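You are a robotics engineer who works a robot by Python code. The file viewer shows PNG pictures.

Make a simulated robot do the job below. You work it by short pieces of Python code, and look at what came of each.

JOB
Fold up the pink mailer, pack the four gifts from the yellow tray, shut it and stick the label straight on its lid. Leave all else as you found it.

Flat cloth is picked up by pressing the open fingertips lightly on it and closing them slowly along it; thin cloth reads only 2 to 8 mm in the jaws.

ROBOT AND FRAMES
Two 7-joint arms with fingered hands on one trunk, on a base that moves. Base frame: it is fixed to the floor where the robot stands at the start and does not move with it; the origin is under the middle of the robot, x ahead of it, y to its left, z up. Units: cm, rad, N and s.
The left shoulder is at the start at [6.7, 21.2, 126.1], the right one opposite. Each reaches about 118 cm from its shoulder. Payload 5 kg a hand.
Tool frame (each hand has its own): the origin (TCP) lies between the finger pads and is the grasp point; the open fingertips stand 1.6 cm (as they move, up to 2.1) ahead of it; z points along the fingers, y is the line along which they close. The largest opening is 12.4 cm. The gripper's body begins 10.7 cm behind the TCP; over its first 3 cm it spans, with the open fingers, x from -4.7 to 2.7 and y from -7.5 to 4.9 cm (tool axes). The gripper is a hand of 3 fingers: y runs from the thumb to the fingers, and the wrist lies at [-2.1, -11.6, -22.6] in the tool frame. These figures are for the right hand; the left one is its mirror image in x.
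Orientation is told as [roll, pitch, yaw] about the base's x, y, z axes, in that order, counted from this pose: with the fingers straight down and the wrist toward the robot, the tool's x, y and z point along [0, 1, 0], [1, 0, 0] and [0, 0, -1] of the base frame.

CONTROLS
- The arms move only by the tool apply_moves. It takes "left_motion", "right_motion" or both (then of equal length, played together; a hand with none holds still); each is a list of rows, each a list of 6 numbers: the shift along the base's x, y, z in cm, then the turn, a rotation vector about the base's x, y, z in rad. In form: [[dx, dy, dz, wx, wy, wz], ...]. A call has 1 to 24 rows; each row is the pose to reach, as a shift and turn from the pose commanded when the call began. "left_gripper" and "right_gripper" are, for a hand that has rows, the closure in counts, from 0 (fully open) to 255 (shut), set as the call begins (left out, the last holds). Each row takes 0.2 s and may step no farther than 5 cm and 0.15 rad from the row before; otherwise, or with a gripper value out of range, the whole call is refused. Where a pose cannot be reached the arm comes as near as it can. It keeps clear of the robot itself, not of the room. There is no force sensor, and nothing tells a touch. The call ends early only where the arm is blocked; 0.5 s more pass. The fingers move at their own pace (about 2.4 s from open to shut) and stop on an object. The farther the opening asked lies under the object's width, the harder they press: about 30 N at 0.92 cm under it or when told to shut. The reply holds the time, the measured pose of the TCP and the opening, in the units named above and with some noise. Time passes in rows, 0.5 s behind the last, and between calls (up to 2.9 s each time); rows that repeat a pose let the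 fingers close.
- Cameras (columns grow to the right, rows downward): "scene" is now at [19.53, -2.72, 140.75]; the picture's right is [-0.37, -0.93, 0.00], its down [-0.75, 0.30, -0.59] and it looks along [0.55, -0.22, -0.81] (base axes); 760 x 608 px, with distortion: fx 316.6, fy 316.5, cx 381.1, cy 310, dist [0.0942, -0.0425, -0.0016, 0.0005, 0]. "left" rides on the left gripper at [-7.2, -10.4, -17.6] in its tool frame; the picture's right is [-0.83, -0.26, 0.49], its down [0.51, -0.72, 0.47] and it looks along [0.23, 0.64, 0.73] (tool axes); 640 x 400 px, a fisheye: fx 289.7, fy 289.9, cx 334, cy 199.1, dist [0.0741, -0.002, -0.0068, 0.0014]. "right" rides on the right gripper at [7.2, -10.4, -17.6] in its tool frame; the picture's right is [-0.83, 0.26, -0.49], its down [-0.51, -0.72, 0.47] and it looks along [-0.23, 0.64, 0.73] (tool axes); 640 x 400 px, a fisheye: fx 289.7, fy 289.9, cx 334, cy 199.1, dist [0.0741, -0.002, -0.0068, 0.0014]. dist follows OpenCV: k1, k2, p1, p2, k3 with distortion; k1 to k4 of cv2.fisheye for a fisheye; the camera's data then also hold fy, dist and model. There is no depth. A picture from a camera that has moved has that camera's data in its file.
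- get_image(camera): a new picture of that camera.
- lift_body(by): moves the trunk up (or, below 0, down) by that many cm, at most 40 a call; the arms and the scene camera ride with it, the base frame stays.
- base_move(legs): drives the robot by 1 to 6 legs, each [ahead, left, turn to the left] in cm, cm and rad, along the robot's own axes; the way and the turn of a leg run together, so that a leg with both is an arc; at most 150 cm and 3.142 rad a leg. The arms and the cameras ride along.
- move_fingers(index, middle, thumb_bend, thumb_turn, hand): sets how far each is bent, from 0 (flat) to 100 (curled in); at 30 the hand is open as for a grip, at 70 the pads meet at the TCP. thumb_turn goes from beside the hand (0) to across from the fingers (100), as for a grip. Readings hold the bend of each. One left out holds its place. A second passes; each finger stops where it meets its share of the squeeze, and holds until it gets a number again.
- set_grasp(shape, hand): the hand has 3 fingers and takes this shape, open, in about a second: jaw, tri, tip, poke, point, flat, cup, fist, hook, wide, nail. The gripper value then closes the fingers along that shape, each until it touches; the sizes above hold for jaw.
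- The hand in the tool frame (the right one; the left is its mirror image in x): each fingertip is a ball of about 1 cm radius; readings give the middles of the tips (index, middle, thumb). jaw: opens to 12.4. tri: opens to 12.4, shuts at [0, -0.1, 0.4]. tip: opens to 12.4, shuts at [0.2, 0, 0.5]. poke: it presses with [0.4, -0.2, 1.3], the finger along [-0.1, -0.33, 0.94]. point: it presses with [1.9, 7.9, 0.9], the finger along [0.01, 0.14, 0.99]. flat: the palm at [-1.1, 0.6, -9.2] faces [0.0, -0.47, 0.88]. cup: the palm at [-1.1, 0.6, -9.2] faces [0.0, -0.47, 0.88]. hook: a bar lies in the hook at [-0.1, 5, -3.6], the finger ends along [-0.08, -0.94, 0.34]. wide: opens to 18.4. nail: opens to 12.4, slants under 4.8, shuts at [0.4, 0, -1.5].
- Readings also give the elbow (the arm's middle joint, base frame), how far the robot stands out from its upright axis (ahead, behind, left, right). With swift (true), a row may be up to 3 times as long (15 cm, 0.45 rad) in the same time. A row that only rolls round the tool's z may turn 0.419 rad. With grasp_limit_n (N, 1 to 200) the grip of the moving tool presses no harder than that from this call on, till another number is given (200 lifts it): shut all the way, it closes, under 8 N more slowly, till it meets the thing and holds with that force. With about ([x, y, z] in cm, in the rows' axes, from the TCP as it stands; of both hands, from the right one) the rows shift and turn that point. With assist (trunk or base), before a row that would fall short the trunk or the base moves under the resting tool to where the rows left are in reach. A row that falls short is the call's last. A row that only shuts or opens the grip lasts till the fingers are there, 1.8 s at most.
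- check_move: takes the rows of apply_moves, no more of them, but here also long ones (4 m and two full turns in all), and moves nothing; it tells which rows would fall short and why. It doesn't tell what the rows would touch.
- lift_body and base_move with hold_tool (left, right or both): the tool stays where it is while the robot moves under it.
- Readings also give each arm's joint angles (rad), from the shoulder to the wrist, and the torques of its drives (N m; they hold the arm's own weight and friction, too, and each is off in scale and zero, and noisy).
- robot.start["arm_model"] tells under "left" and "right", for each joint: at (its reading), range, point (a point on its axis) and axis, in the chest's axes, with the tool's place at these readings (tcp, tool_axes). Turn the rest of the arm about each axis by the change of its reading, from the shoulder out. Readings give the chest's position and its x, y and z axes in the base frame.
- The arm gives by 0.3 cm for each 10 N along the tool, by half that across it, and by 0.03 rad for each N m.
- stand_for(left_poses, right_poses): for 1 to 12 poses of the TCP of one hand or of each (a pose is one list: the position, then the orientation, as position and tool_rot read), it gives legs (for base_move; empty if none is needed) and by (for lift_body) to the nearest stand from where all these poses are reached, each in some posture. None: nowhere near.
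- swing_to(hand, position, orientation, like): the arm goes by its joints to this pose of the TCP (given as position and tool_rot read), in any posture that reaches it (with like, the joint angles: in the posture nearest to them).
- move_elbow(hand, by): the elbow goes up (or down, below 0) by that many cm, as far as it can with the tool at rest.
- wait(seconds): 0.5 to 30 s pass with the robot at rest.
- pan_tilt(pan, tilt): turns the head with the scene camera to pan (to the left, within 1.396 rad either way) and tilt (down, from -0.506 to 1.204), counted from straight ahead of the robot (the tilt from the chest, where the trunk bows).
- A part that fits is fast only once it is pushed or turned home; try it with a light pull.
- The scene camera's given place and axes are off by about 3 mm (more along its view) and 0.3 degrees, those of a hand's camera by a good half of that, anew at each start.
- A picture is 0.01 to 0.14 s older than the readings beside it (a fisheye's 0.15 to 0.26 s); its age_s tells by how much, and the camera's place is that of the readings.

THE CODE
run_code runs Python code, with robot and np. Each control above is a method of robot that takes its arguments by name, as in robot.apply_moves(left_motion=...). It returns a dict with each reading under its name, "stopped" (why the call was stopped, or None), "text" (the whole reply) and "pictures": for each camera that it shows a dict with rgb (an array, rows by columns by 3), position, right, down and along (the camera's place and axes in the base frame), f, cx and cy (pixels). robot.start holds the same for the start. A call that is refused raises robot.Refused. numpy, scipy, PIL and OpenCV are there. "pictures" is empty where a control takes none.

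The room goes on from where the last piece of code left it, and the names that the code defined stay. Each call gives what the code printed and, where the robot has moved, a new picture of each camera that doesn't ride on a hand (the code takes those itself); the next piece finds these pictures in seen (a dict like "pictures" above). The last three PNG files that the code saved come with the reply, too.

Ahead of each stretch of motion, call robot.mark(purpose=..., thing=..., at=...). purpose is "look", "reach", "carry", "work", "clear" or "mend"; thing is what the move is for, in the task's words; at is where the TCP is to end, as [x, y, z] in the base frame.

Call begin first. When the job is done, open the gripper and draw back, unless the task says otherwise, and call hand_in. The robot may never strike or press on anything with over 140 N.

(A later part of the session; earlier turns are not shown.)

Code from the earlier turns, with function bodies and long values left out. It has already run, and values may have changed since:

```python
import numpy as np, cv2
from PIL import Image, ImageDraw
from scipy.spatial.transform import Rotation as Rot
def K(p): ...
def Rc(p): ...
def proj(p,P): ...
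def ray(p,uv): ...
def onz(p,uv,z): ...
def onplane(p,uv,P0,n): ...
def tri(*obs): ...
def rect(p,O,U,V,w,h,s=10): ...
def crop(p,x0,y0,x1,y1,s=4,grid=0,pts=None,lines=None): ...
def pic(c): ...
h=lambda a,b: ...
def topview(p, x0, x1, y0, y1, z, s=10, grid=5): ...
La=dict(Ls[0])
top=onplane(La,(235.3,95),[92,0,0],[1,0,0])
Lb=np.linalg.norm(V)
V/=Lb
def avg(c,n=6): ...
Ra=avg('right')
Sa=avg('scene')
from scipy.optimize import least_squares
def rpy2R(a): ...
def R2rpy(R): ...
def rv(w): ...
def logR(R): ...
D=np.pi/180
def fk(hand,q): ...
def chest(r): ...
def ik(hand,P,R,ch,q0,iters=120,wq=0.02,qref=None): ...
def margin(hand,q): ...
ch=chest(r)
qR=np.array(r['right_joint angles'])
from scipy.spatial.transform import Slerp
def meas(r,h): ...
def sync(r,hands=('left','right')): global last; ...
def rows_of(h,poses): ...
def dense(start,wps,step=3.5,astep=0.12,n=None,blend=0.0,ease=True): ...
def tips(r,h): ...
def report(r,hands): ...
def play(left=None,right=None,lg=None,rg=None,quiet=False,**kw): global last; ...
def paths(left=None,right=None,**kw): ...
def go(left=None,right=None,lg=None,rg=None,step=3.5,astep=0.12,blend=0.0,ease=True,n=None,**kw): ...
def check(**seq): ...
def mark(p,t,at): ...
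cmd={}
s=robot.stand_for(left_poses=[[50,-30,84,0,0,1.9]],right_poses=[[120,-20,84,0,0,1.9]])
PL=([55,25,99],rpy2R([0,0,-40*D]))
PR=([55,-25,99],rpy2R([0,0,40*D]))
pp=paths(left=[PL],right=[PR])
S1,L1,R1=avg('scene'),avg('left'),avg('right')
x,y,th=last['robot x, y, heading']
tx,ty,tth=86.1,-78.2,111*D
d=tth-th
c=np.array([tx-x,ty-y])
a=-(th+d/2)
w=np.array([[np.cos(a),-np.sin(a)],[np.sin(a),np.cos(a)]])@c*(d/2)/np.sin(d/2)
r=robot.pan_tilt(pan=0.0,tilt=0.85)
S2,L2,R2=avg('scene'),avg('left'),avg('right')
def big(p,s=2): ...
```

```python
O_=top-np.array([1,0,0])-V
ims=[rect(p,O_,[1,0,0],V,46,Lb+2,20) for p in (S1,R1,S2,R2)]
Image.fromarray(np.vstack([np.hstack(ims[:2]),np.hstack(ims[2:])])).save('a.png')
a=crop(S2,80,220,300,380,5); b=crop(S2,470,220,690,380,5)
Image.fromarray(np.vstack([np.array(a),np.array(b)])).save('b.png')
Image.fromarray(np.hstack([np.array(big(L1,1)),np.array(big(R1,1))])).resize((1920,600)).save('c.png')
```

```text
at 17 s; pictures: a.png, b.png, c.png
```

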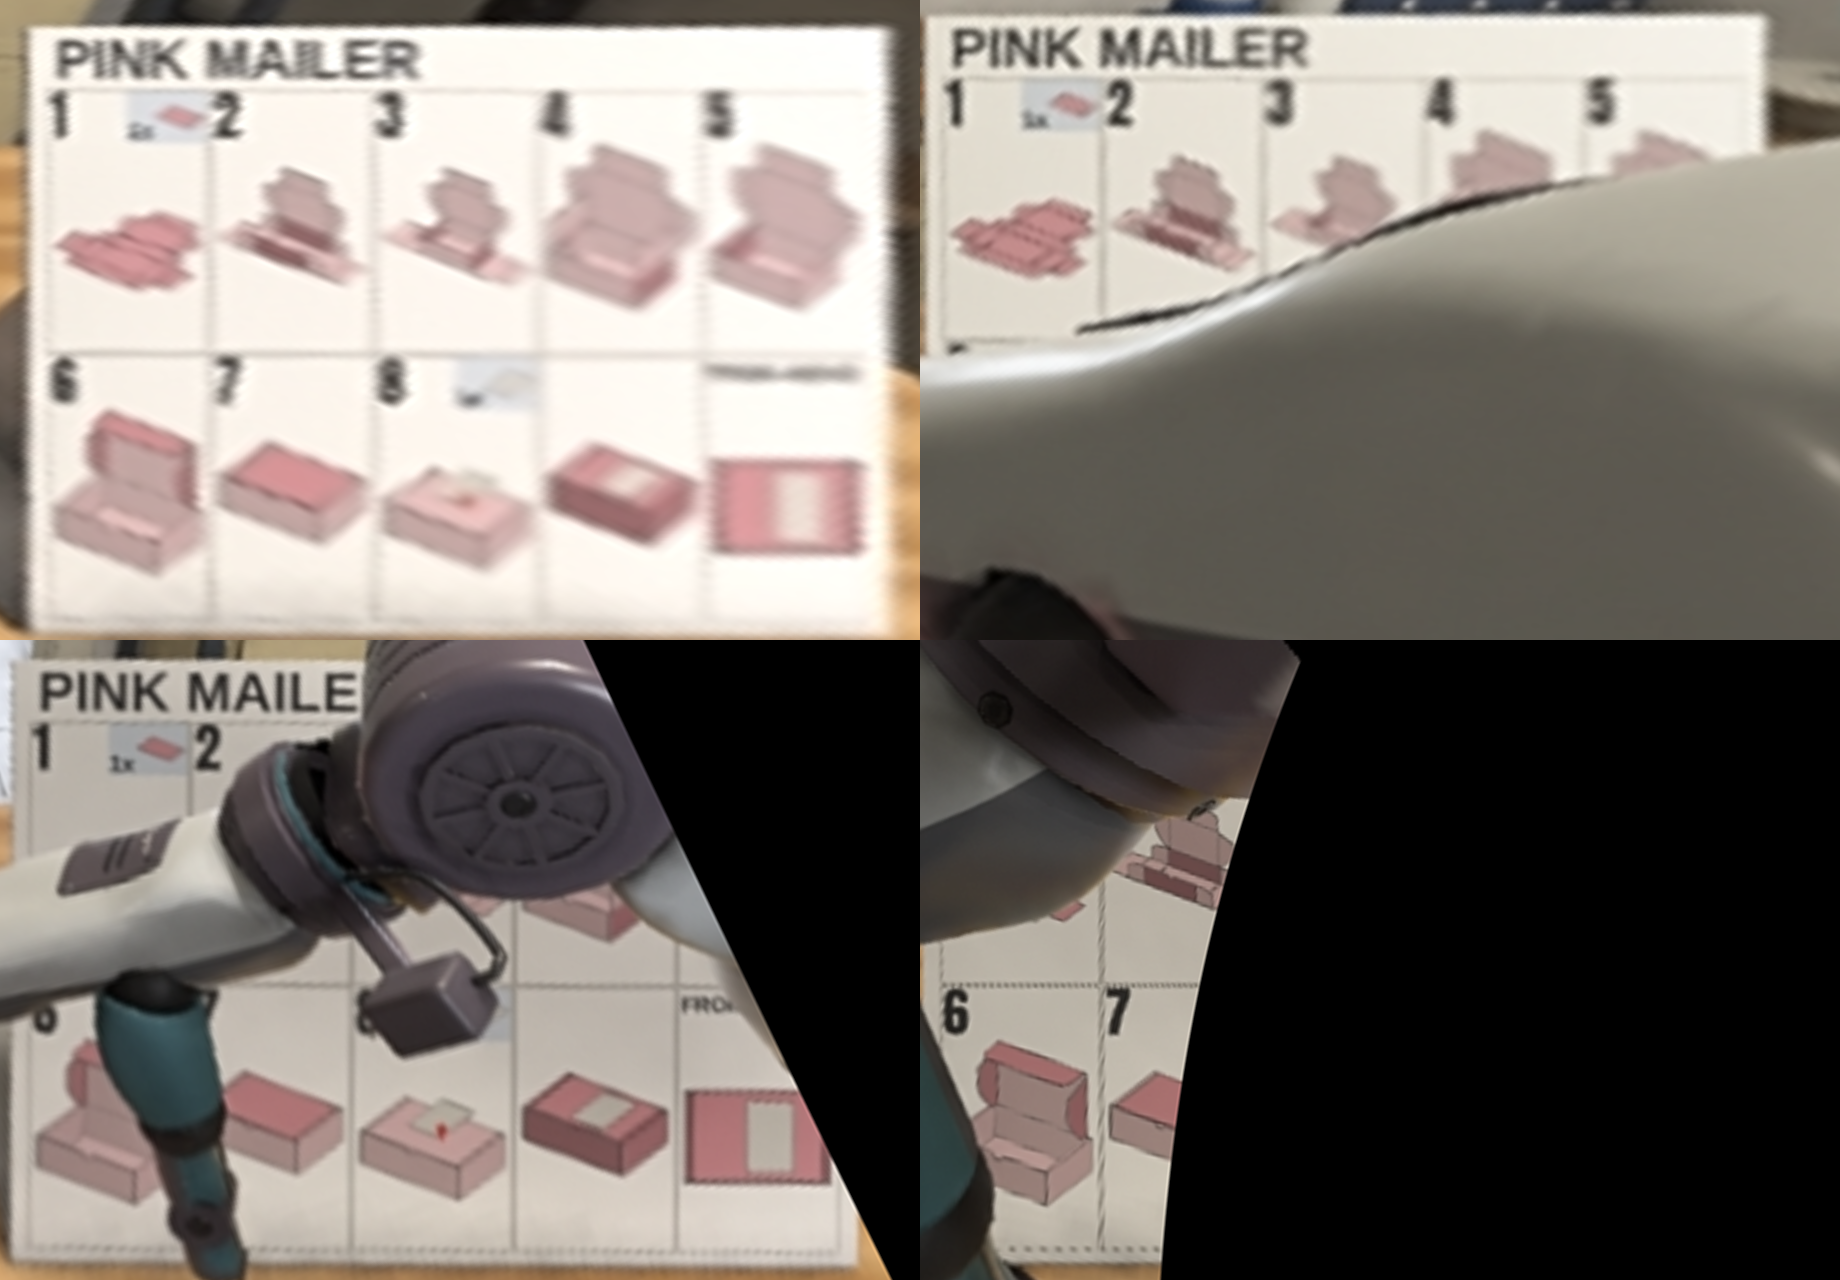

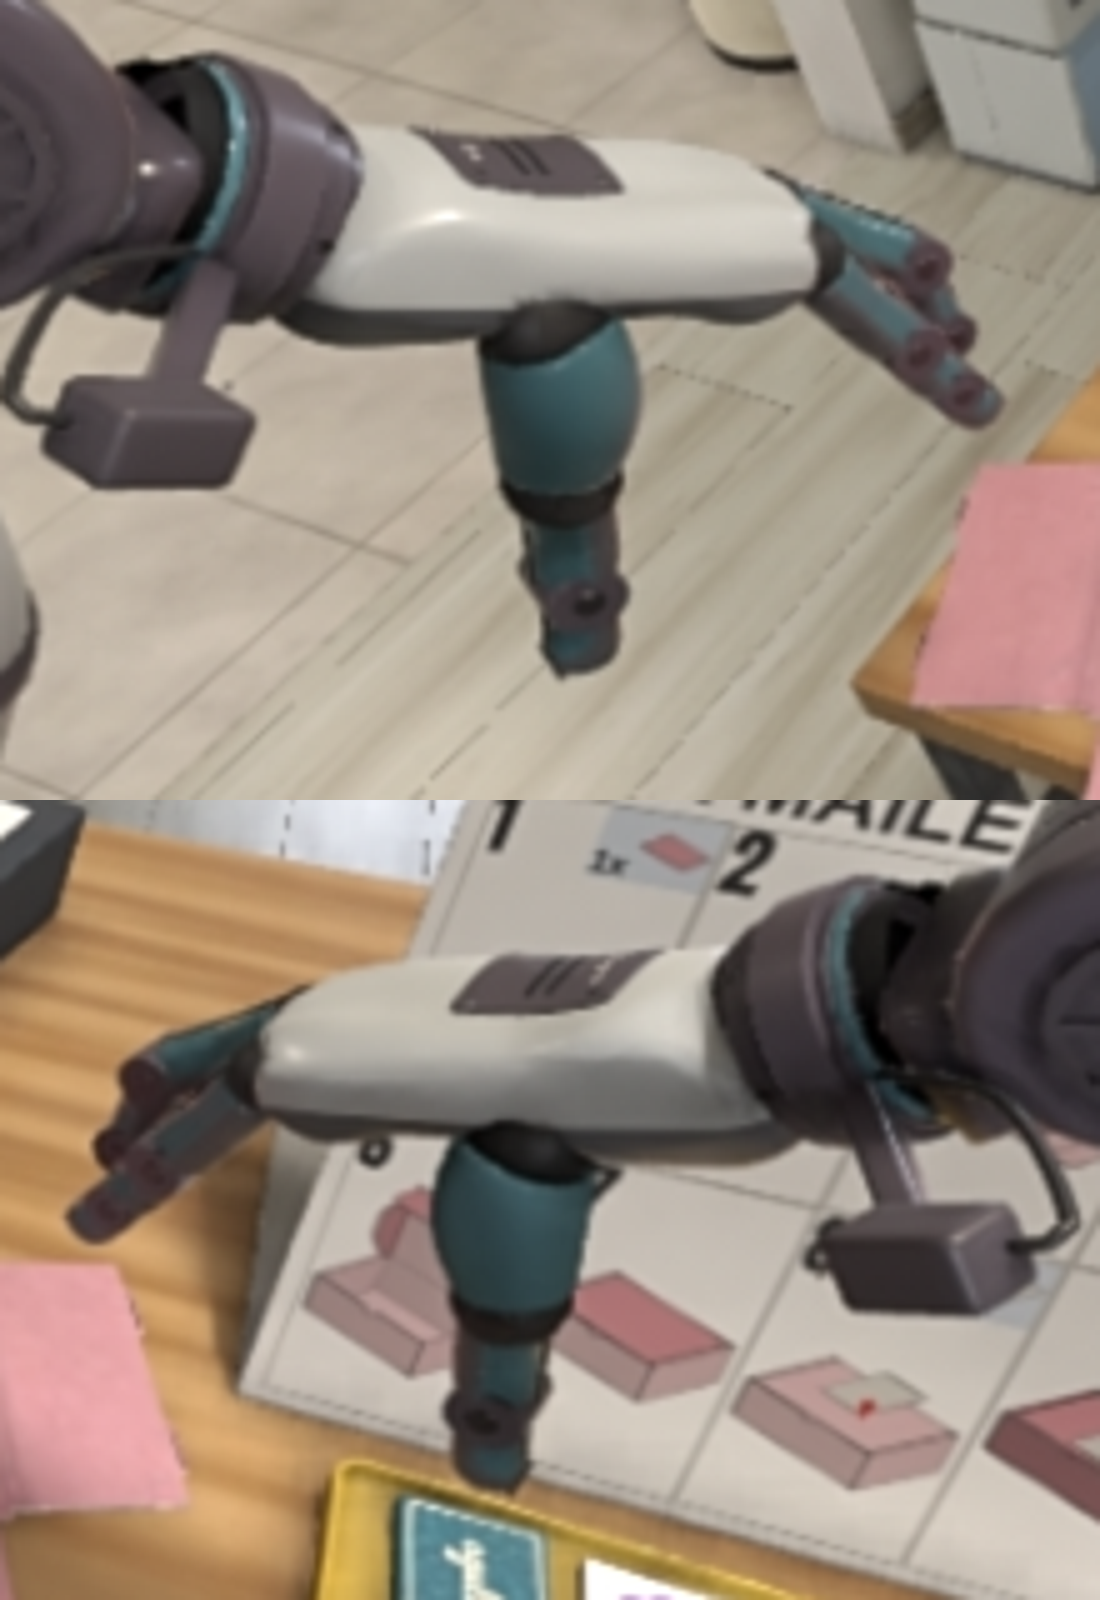

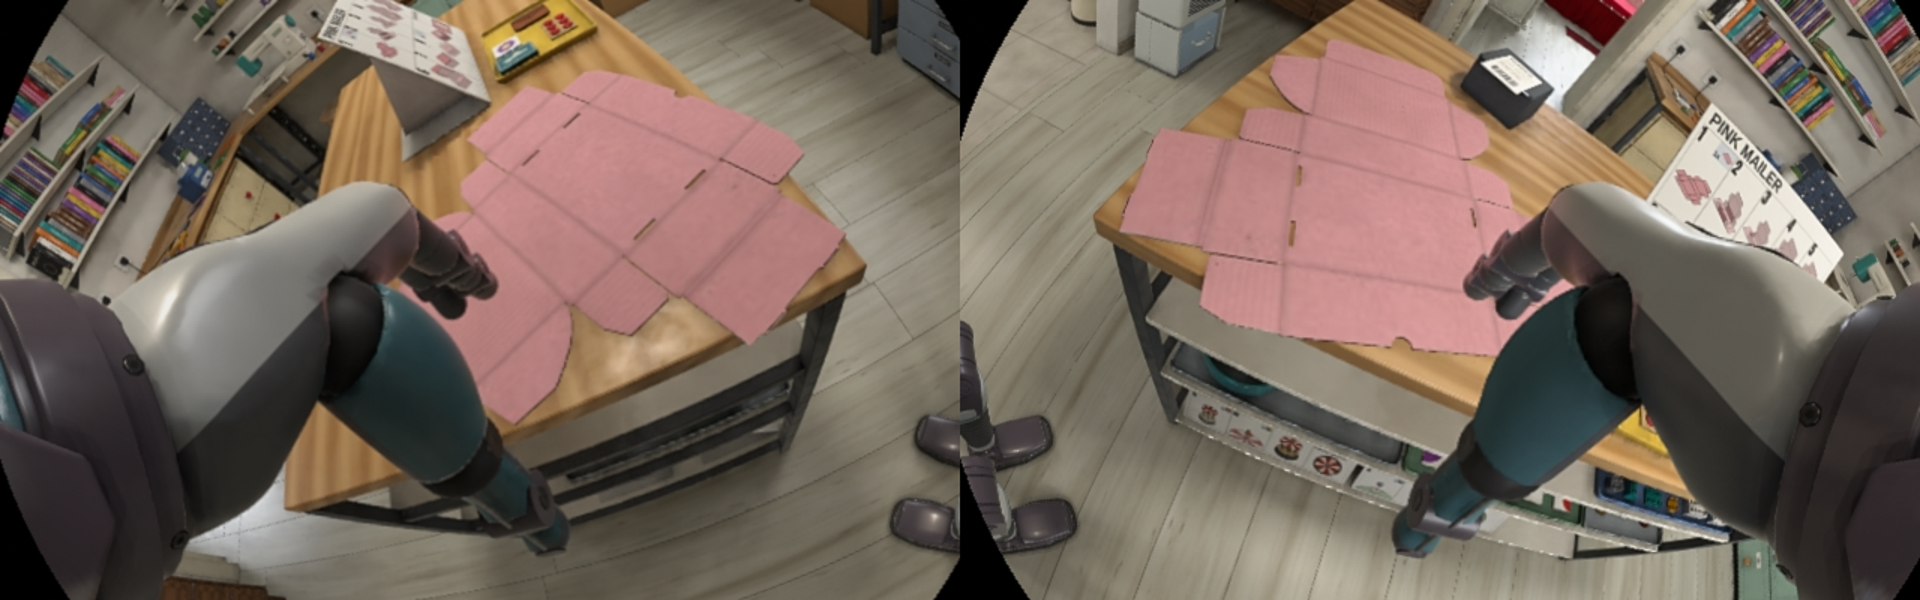

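```python
BX=dict(O=np.array([63.15,-18.45,81.9]),a=21*D)
def BR(): return rv([0,0,BX['a']])
def W(u,v=None,z=None):
    p=np.array([u,v,z],float) if v is not None else np.asarray(u,float)
    return BX['O']+p@BR().T
def Bx(P): return (np.asarray(P)-BX['O'])@BR()
def boxview(p,u0,u1,v0,v1,z=0,s=20,grid=5):
    R=BR()
    im=Image.fromarray(rect(p,W(u0,v1,z),R[:,0],-R[:,1],u1-u0,v1-v0,s)); d=ImageDraw.Draw(im)
    if grid:
        for u in np.arange(np.ceil(u0/grid)*grid,u1+.01,grid):
            d.text(((u-u0)*s-6,2),'%g'%u,fill=(0,0,255))
            for v in np.arange(np.ceil(v0/grid)*grid,v1+.01,grid):
                a,b=(u-u0)*s,(v1-v)*s
                d.line([(a-3,b),(a+3,b)],fill=(0,0,255)); d.line([(a,b-3),(a,b+3)],fill=(0,0,255))
        for v in np.arange(np.ceil(v0/grid)*grid,v1+.01,grid): d.text((2,(v1-v)*s-5),'%g'%v,fill=(0,0,255))
    return im
boxview(S2,-30,30,-18,40,0,25).save('a.png')
boxview(L2,-30,30,-18,40,0,25).save('b.png')
boxview(R2,-30,30,-18,40,0,25).save('c.png')
```

```text
at 17 s; pictures: a.png, b.png, c.png
```

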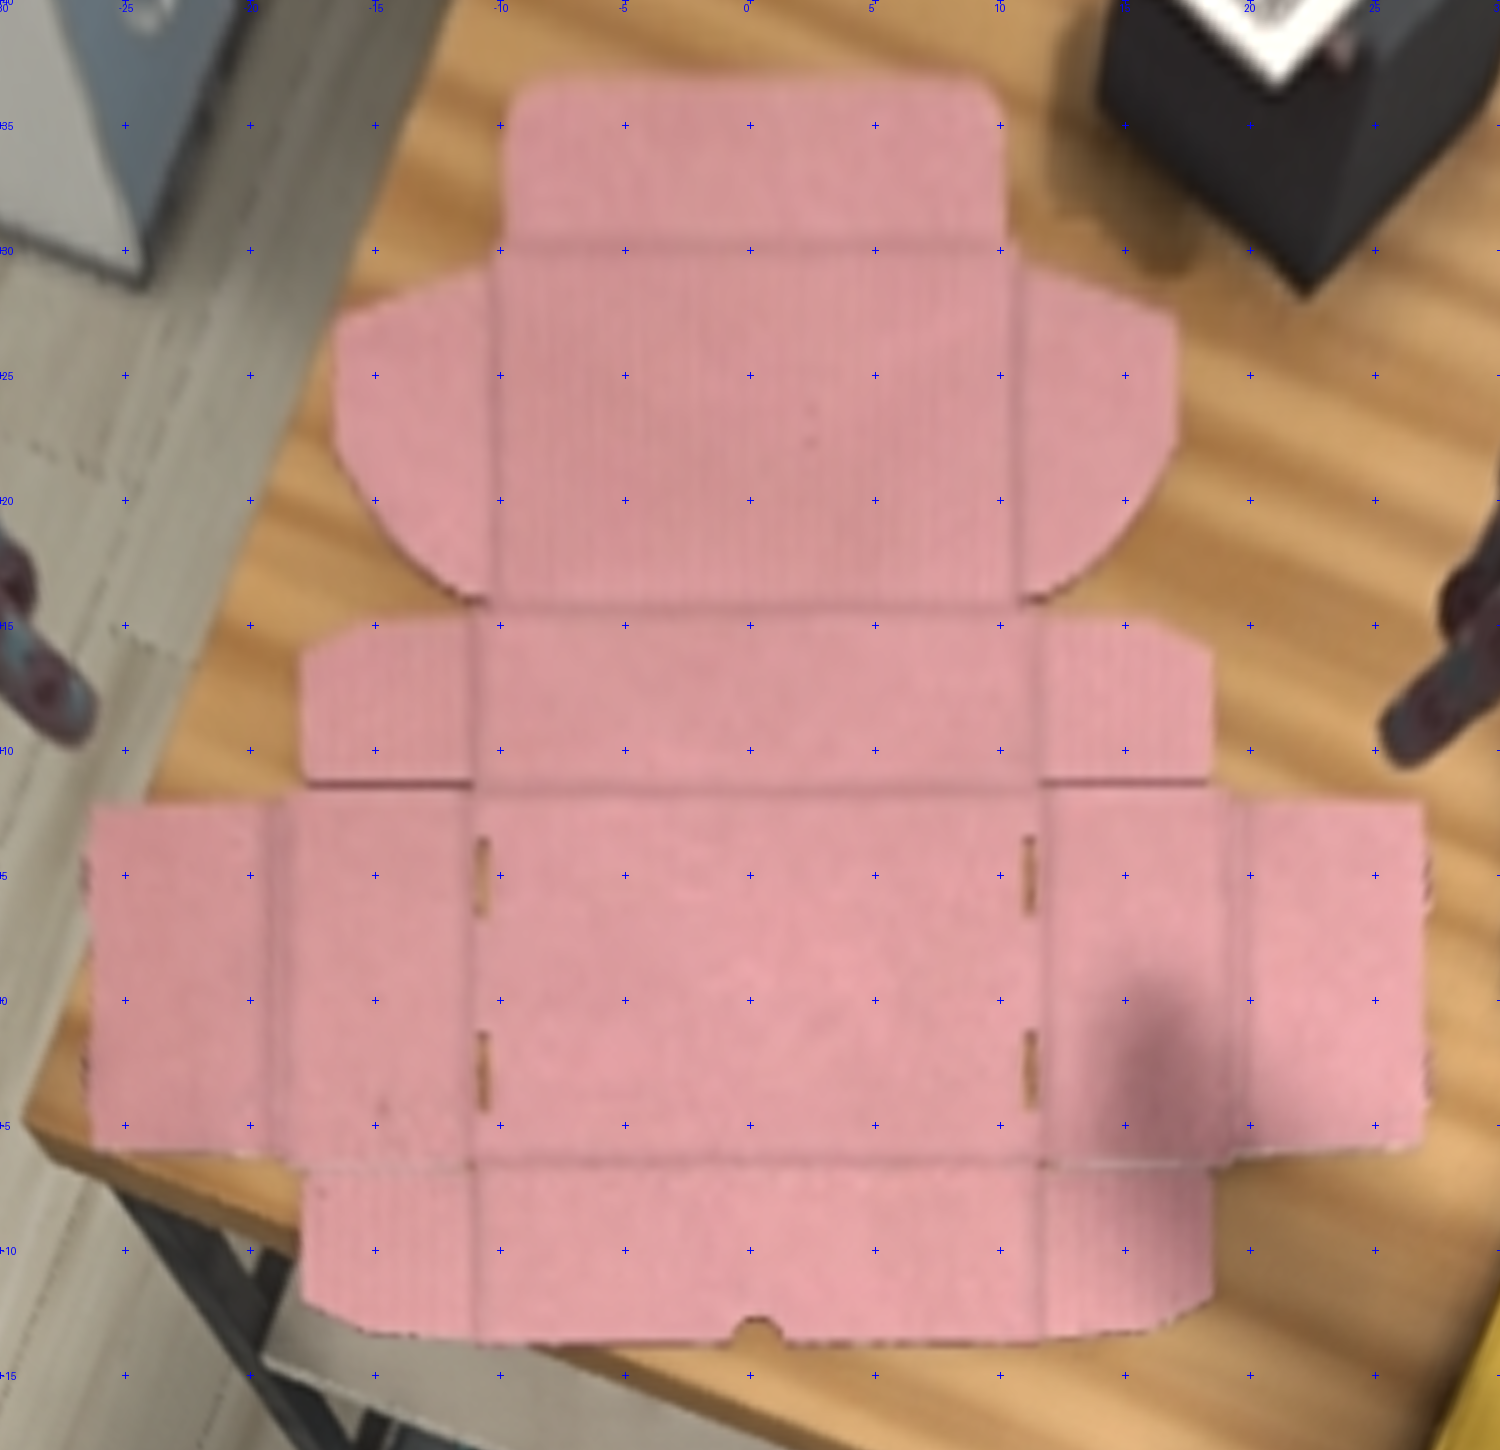

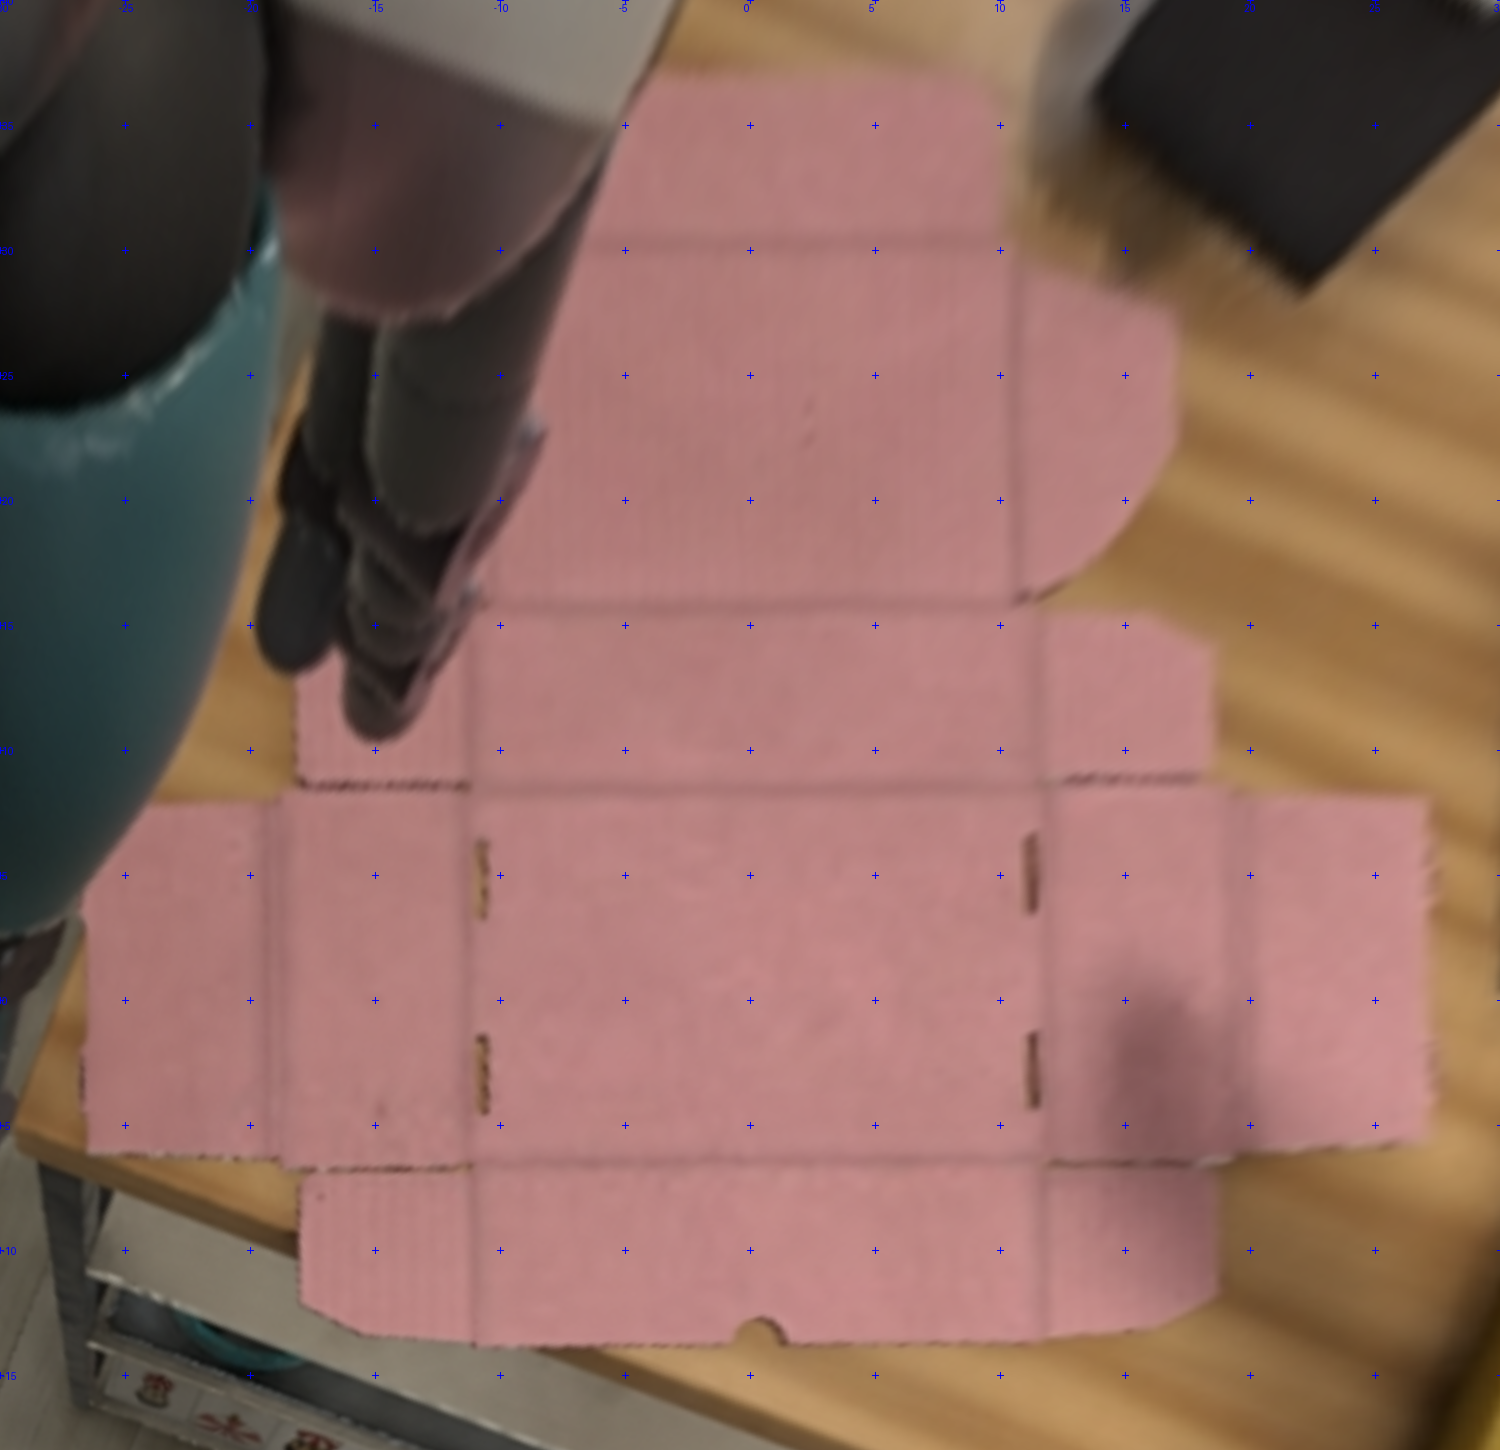

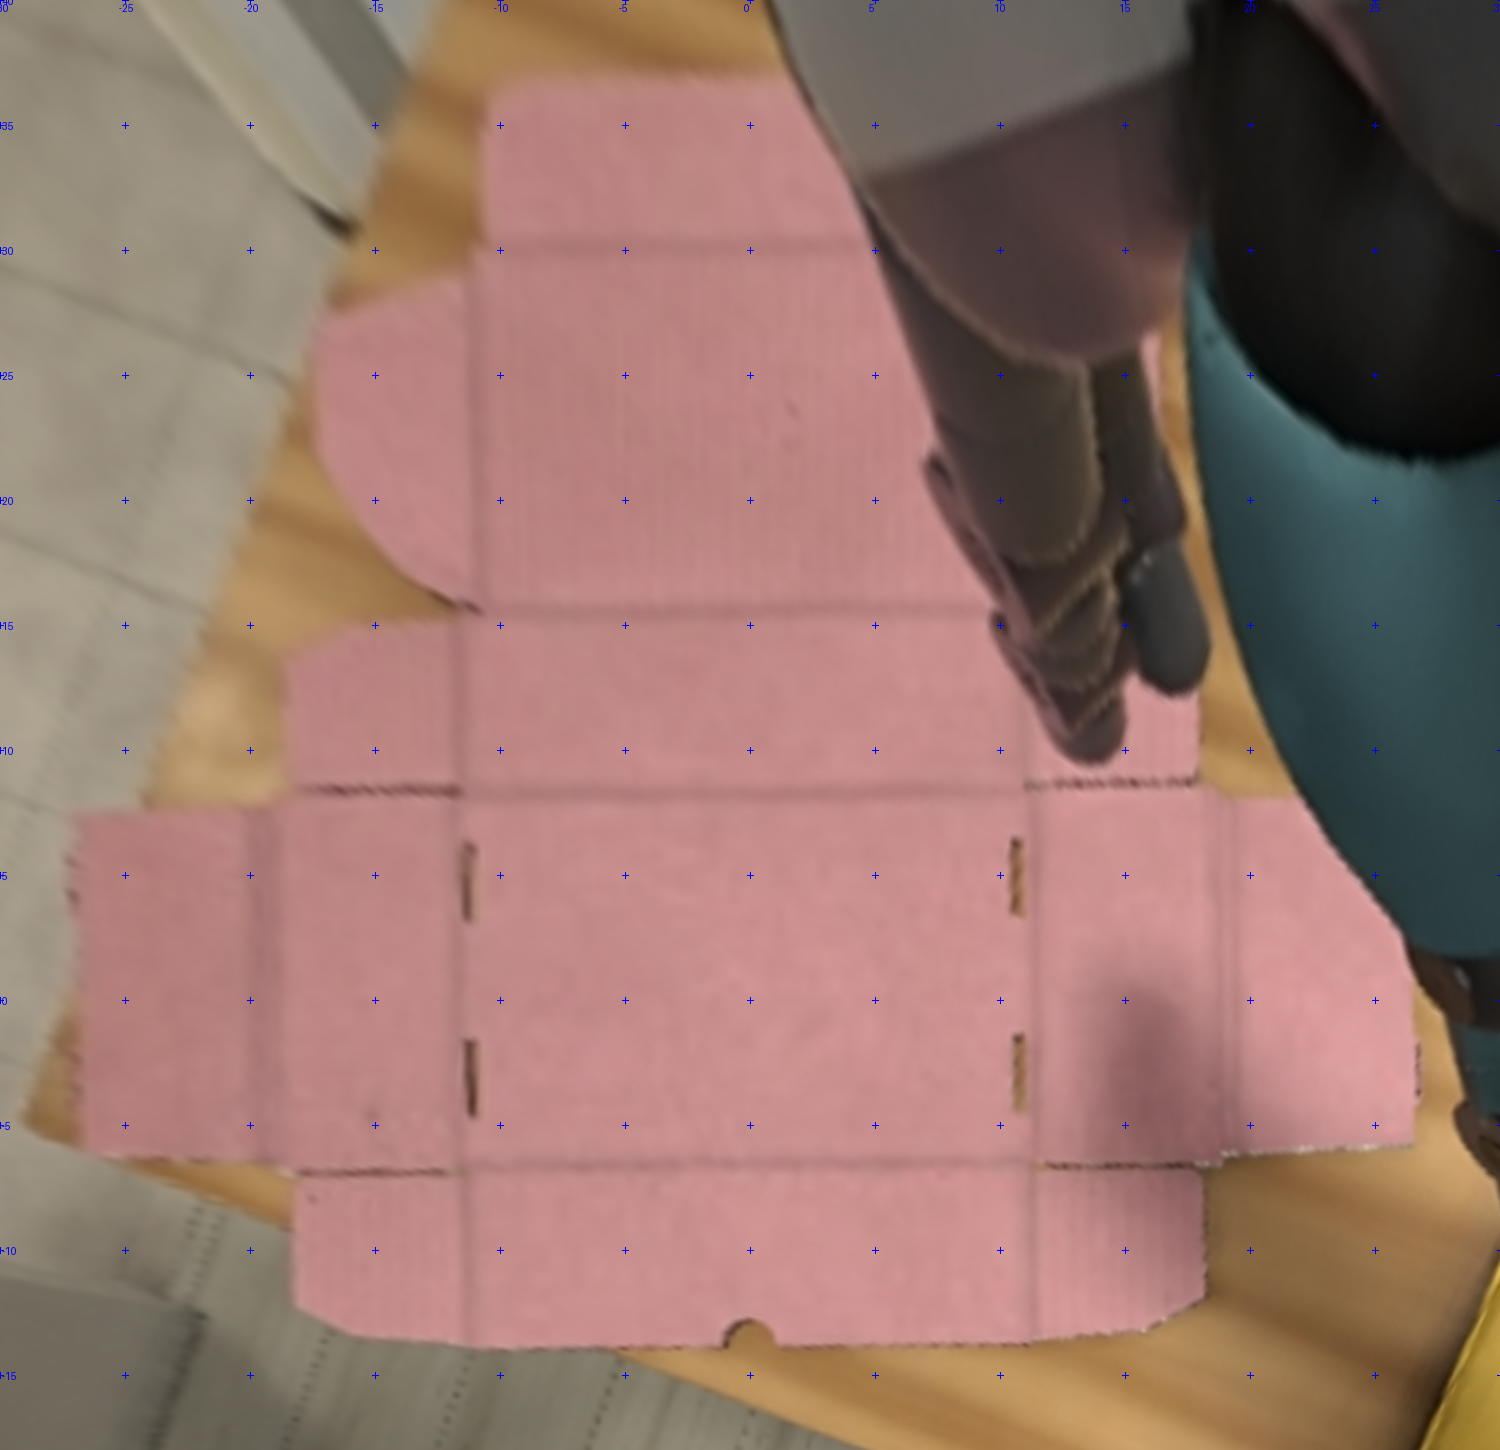

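```python
from scipy.ndimage import gaussian_filter1d, map_coordinates
views={'S0':(Sa,'scene',0),'L0':(La,'left',0),'R0':(Ra,'right',0),'S1':(S1,'scene',1),'L1':(L1,'left',1),'R1':(R1,'right',1),'S2':(S2,'scene',2),'L2':(L2,'left',2),'R2':(R2,'right',2)}
BX['O']=W(0.2,0.95,0)
# crease: (axis, dim name, sign, range along)
cre=[('u','a',-1,(-1.5,1.5)),('u','a',1,(-1.5,1.5)),('v','d',-1,(-9,-5)),('v','d',-1,(-2,2)),('v','d',-1,(5,9)),('v','d',1,(-9,-5)),('v','d',1,(-2,2)),('v','d',1,(5,9)),
('v','e',1,(-8,-4)),('v','e',1,(4,8)),('v','f',1,(-8,-4)),('v','f',1,(4,8)),
('u','b',-1,(-13,-9)),('u','b',1,(-13,-9)),('u','b',-1,(9,13)),('u','b',1,(9,13)),('u','c',-1,(17,21)),('u','c',1,(17,21)),('u','c',-1,(23,27)),('u','c',1,(23,27)),
('u','g',-1,(-5,-1)),('u','g',-1,(1,5)),('u','g',1,(-5,-1)),('u','g',1,(1,5))]
dims=dict(a=11.55,d=7.4,e=14.8,f=29.3,b=11.35,c=10.55,g=19.3)
def samp(p,P):
    q=proj(p,P); return np.stack([map_coordinates(p['rgb'][...,k].astype(float),[q[...,1],q[...,0]],order=3,mode='constant') for k in range(3)],-1)
obs=[]
for nm,(p,c,st) in views.items():
    for i,(ax,dn,sg,(t0,t1)) in enumerate(cre):
        off=np.arange(-1.6,1.61,0.05); t=np.linspace(t0,t1,25)
        A,T=np.meshgrid(sg*dims[dn]+off,t)
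        Pb=np.stack([A,T,0*A],-1) if ax=='u' else np.stack([T,A,0*A],-1)
        col=samp(p,W(Pb))
        pink=(col[...,0]>col[...,1]*1.2)&(col[...,2]>col[...,1]*0.92)&(col[...,0]>120)
        if pink.mean()<0.995: continue
        g=col.sum(-1).mean(0); g=g/np.polyval(np.polyfit(off,g,1),off)
        g=gaussian_filter1d(g,7 if dn=='g' else 3); k=g.argmin()
        if k<8 or k>len(off)-9 or g[k]>0.985: continue
        o=off[k]+0.05*0.5*(g[k-1]-g[k+1])/(g[k-1]-2*g[k]+g[k+1])
        pb=[sg*dims[dn]+o,(t0+t1)/2,0] if ax=='u' else [(t0+t1)/2,sg*dims[dn]+o,0]
        obs.append((nm,i,proj(p,W(pb))))
print(len(obs),{nm:sum(o[0]==nm for o in obs) for nm in views})
def corr(p,x,od=None):
    q=dict(p); R=Rc(p); R2_=rv(x[3:6])@R
    q['position']=p['position']+R.T@x[:3]
    if od is not None:
        Z=rv([0,0,od[2]]); c0=np.array([63,-18,0]); q['position']=c0+Z@(q['position']-c0)+[od[0],od[1],0]; R2_=R2_@Z.T
    q['right'],q['down'],q['along']=R2_
    return q
cn=['scene','left','right']; dn_=list(dims)
def res(x,odo=0.3):
    O=BX['O']+x[:3]; R=rv([0,0,BX['a']+x[3]]); dm={k:dims[k]+x[4+i] for i,k in enumerate(dn_)}
    cams=x[11:29].reshape(3,6); od=np.vstack([x[29:35].reshape(2,3),np.zeros(3)])
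    vs={nm:corr(p,cams[cn.index(c)],od[st]) for nm,(p,c,st) in views.items()}
    out=[]
    for nm,i,uv in obs:
        pb=(onz(vs[nm],uv,O[2])-O)@R; ax,dn,sg,_=cre[i]
        out.append(((pb[0] if ax=='u' else pb[1])-sg*dm[dn])/(0.15 if dn=='g' else 0.05))
    pr=np.r_[(cams/np.array([[.2,.2,.4,.004,.004,.004],[.12,.12,.2,.0025,.0025,.0025],[.12,.12,.2,.0025,.0025,.0025]])).ravel(),(od[:2]/[odo,odo,odo/60]).ravel()]
    return np.r_[out,pr]
for odo in (1.0,0.03):
    s=least_squares(res,np.zeros(35),loss='soft_l1',args=(odo,)); x=s.x
    C=np.linalg.inv(s.jac.T@s.jac)
    print('odo',odo,'rms',np.sqrt(np.mean(s.fun[:len(obs)]**2)).round(2),'O',(BX['O']+x[:3]).round(2),'sd',np.sqrt(np.diag(C))[:3].round(2),'a',(BX['a']+x[3])/D,{k:round(dims[k]+x[4+i],2) for i,k in enumerate(dn_)})
    print(x[11:29].reshape(3,6).round(4),x[29:].round(3))
```

```text
168 {'S0': 23, 'L0': 10, 'R0': 10, 'S1': 23, 'L1': 19, 'R1': 19, 'S2': 24, 'L2': 20, 'R2': 20}
odo 1.0 rms 0.72 O [ 62.94 -17.86  81.95] sd [0.05 0.06 0.18] a 21.53064550060958 {'a': np.float64(11.61), 'd': np.float64(7.43), 'e': np.float64(14.71), 'f': np.float64(29.26), 'b': np.float64(11.32), 'c': np.float64(10.48), 'g': np.float64(19.33)}
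[[ 4.900e-02  6.000e-03 -6.779e-01  2.700e-03  4.900e-03  5.600e-03]
 [ 1.873e-01  1.624e-01 -3.649e-01  2.300e-03  1.000e-03 -7.000e-04]
 [ 6.800e-03  2.330e-02 -3.773e-01  3.800e-03  9.000e-04  3.000e-04]] [-0.009  0.051 -0.001  0.05  -0.036 -0.002]
odo 0.03 rms 0.74 O [ 62.93 -17.86  81.94] sd [0.02 0.03 0.16] a 21.5658564770665 {'a': np.float64(11.6), 'd': np.float64(7.43), 'e': np.float64(14.71), 'f': np.float64(29.25), 'b': np.float64(11.31), 'c': np.float64(10.48), 'g': np.float64(19.33)}
[[ 5.070e-02  2.420e-02 -6.421e-01  2.600e-03  5.000e-03  5.300e-03]
 [ 1.789e-01  1.561e-01 -3.554e-01  2.500e-03  8.000e-04 -1.100e-03]
 [-6.600e-03  2.230e-02 -3.803e-01  4.000e-03  7.000e-04  1.000e-04]] [-0.009  0.038 -0.     0.048 -0.031 -0.   ]
at 17 s; pictures: none, as the robot has not moved
```

```python
CAL={c:x[11:29].reshape(3,6)[i].copy() for i,c in enumerate(cn)}
BX['O']=BX['O']+x[:3]; BX['a']=BX['a']+x[3]; BX0=dict(BX)
for nm in views: views[nm]=(corr(views[nm][0],CAL[views[nm][1]]),)+views[nm][1:]
def cam(c,n=4): return corr(avg(c,n),CAL[c])
def ori(yaw=0,tu=0,tv=0):
    return BR()@rv([0,tv*D,0])@rv([tu*D,0,0])@rpy2R([0,0,(90+yaw)*D])
def btips(h,r=None): return Bx(tips(r or last,h))
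def brep(hands=('left','right')):
    for h in hands: print(h,'TCP',Bx(meas(last,h)[0]).round(2),'cmd',Bx(cmd[h][0]).round(2),'tips',btips(h).round(2).tolist(),'tool',last[h+'_fingertips'],'bend',last[h+'_bend'])
PL=(W(-9.6,-14,7),ori(0)); PR=(W(4,3,5),ori(90))
pp=paths(left=[PL],right=[(W(10,0,11),ori(75)),PR],blend=4)
r=check(**pp)
if not any('short' in k for k in r):
    mark('reach','pink mailer',PL[0])
    r=robot.set_grasp(shape='nail',hand='left'); print(r['left_fingertips'],r['left_bend'],r['left_position'])
    r=play(**pp,lg=165,rg=85); brep()
    S,L,R_=cam('scene'),cam('left'),cam('right')
    big(L).save('a.png'); big(R_).save('b.png'); crop(S,200,230,520,470,4).save('c.png')
```

```text
every row is in reach
left fingertips at the last pose, as now bent (base frame): [[57.4, -27.4, 88.6], [55.0, -28.3, 88.5], [61.7, -41.1, 88.8]]
right fingertips at the last pose, as now bent (base frame): [[59.2, -16.9, 86.6], [58.2, -14.6, 86.5], [72.2, -10.8, 86.8]]
[[0.03, 7.13, 0.29], [1.35, -0.39, -5.07], [-0.06, -7.28, 0.2]] [31.0, 90.0, 30.0, 97.0] [42.62, -35.96, 99.22]
left P [ 59.19 -34.25  89.17] rpy [-1.000e-01  0.000e+00  1.115e+02] err [0.04 0.16 0.23] [ 0.  -0.1 -0.1] w 4.37 elb [ 43. -74.  83.] marg 0.03
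right P [ 65.3  -13.53  87.07] rpy [-1.000e-01  4.000e-01 -1.586e+02] err [-0.25  0.07  0.13] [ 0.2 -0.4 -0.2] w 8.45 elb [113. -27.  99.] marg 0.61
left TCP [ -9.51 -13.86   7.23] cmd [ -9.6 -14.    7. ] tips [[-9.17, -10.59, 8.76], [-10.82, -14.2, 12.96], [-9.36, -17.19, 8.81]] tool [[-0.33, 3.27, -1.53], [1.31, -0.34, -5.73], [-0.15, -3.33, -1.58]] bend [66.0, 93.0, 47.0, 100.0]
right TCP [3.79 3.16 5.13] cmd [4. 3. 5.] tips [[-1.3, 2.37, 4.49], [-1.32, 4.65, 4.62], [8.99, 3.13, 4.75]] tool [[0.8, 5.1, 0.6], [-1.48, 5.12, 0.48], [0.01, -5.19, 0.42]] bend [43.0, 43.0, 42.0, 99.0]
at 21 s; pictures: scene, a.png, b.png, c.png
```

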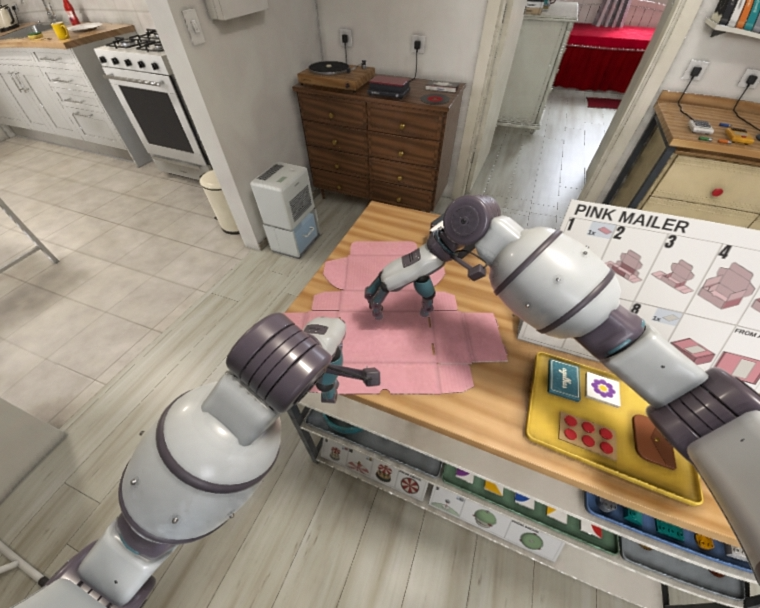

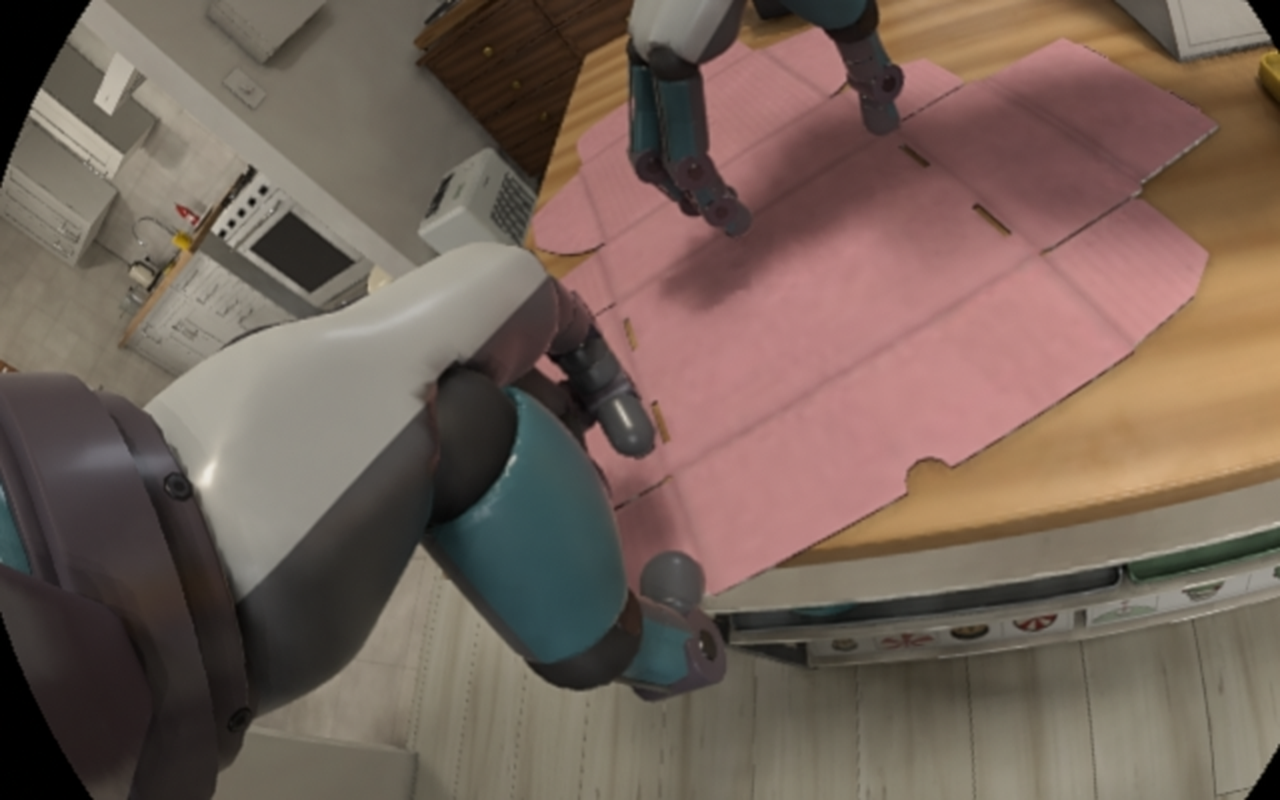

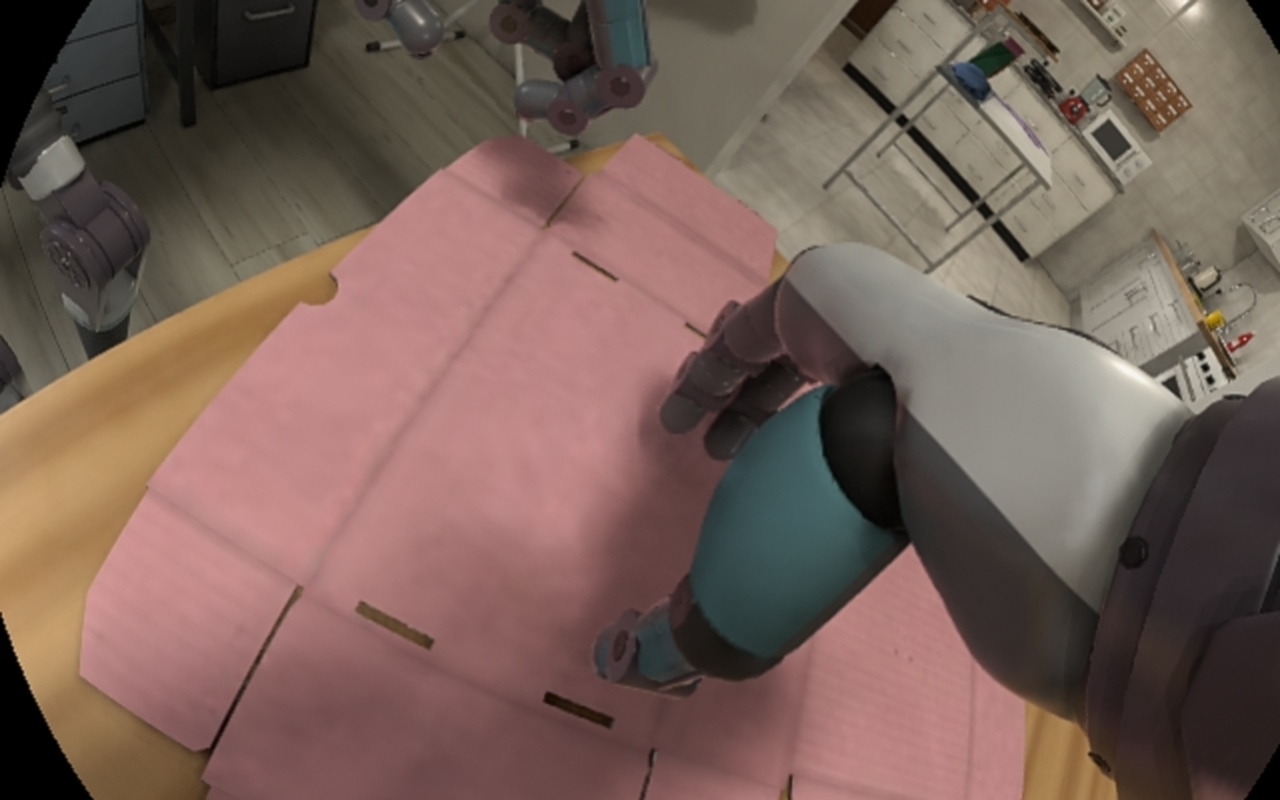

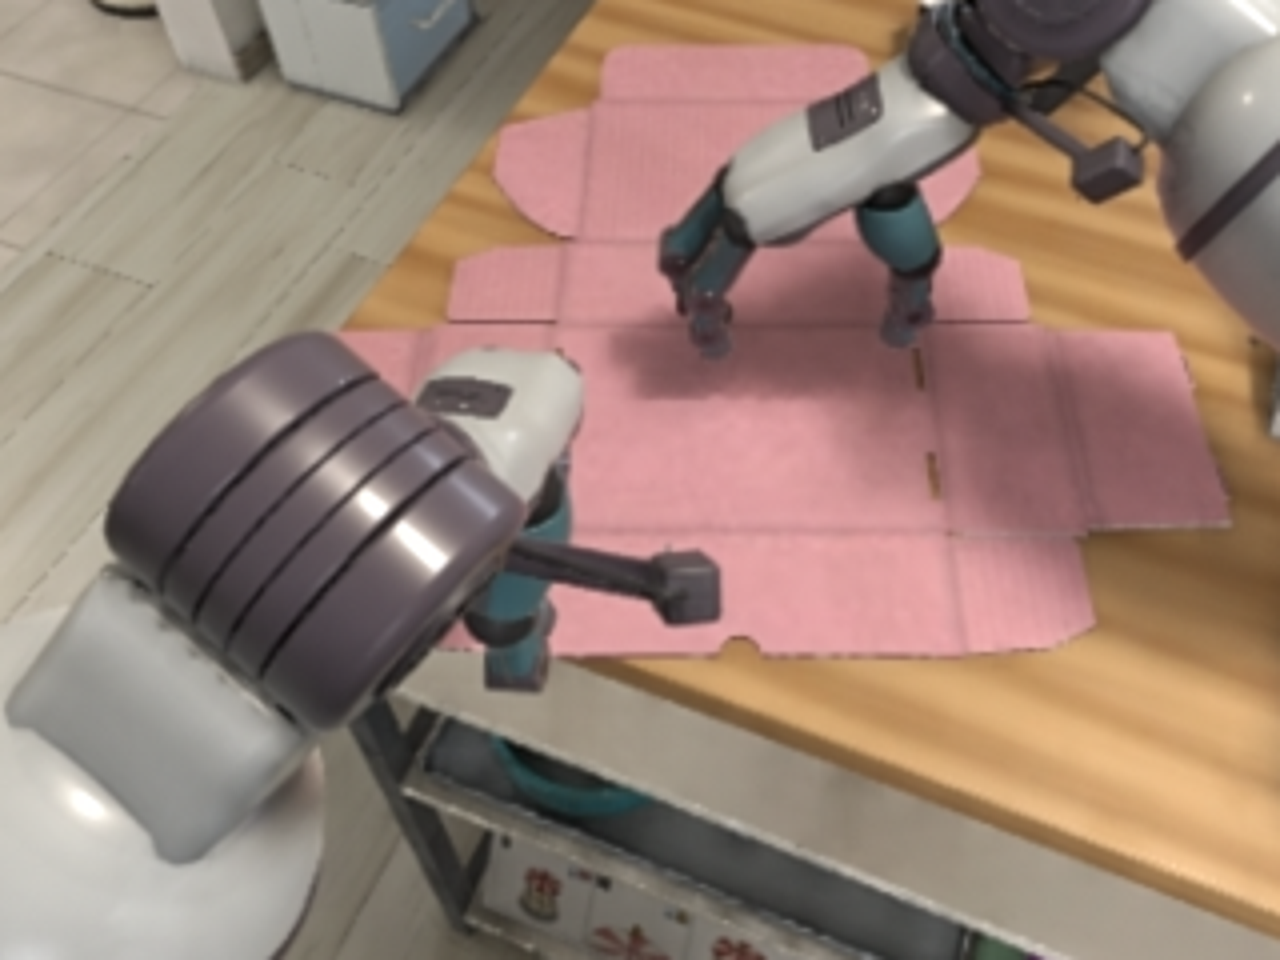

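```python
def sideview(p,axis,c,a0,a1,z0,z1,s=40,grid=1,pts=None,flip=False):
    """plane u=c (axis 'u', v to the right) or v=c (axis 'v', u to the right)"""
    R=BR()
    O=W(c,a0,z1) if axis=='u' else W(a0,c,z1); U=R[:,1] if axis=='u' else R[:,0]
    im=Image.fromarray(rect(p,O,U,[0,0,-1],a1-a0,z1-z0,s)); d=ImageDraw.Draw(im)
    for a in np.arange(np.ceil(a0/grid)*grid,a1+.01,grid):
        d.text(((a-a0)*s-6,2),'%g'%a,fill=(255,255,0))
        for z in np.arange(np.ceil(z0/grid)*grid,z1+.01,grid):
            x_,y_=(a-a0)*s,(z1-z)*s; d.ellipse([x_-1,y_-1,x_+1,y_+1],fill=(255,255,0))
    for z in np.arange(np.ceil(z0/grid)*grid,z1+.01,grid): d.text((2,(z1-z)*s-5),'%g'%z,fill=(255,255,0))
    if pts is not None:
        for P in pts:
            x_,y_=((P[1] if axis=='u' else P[0])-a0)*s,(z1-P[2])*s
            d.ellipse([x_-s,y_-s,x_+s,y_+s],outline=(0,255,0))
    return im
R_=cam('right',10); L=cam('left',10)
sideview(R_,'u',-9.3,-23,-3,4,18,60,1,btips('left')).save('a.png')
sideview(L,'v',2.6,-8,15,1,20,55,1,btips('right')).save('b.png')
sideview(S,'v',2.6,-8,30,0,36,35,2,btips('right')).save('c.png')
```

```text
at 21 s; pictures: a.png, b.png, c.png
```

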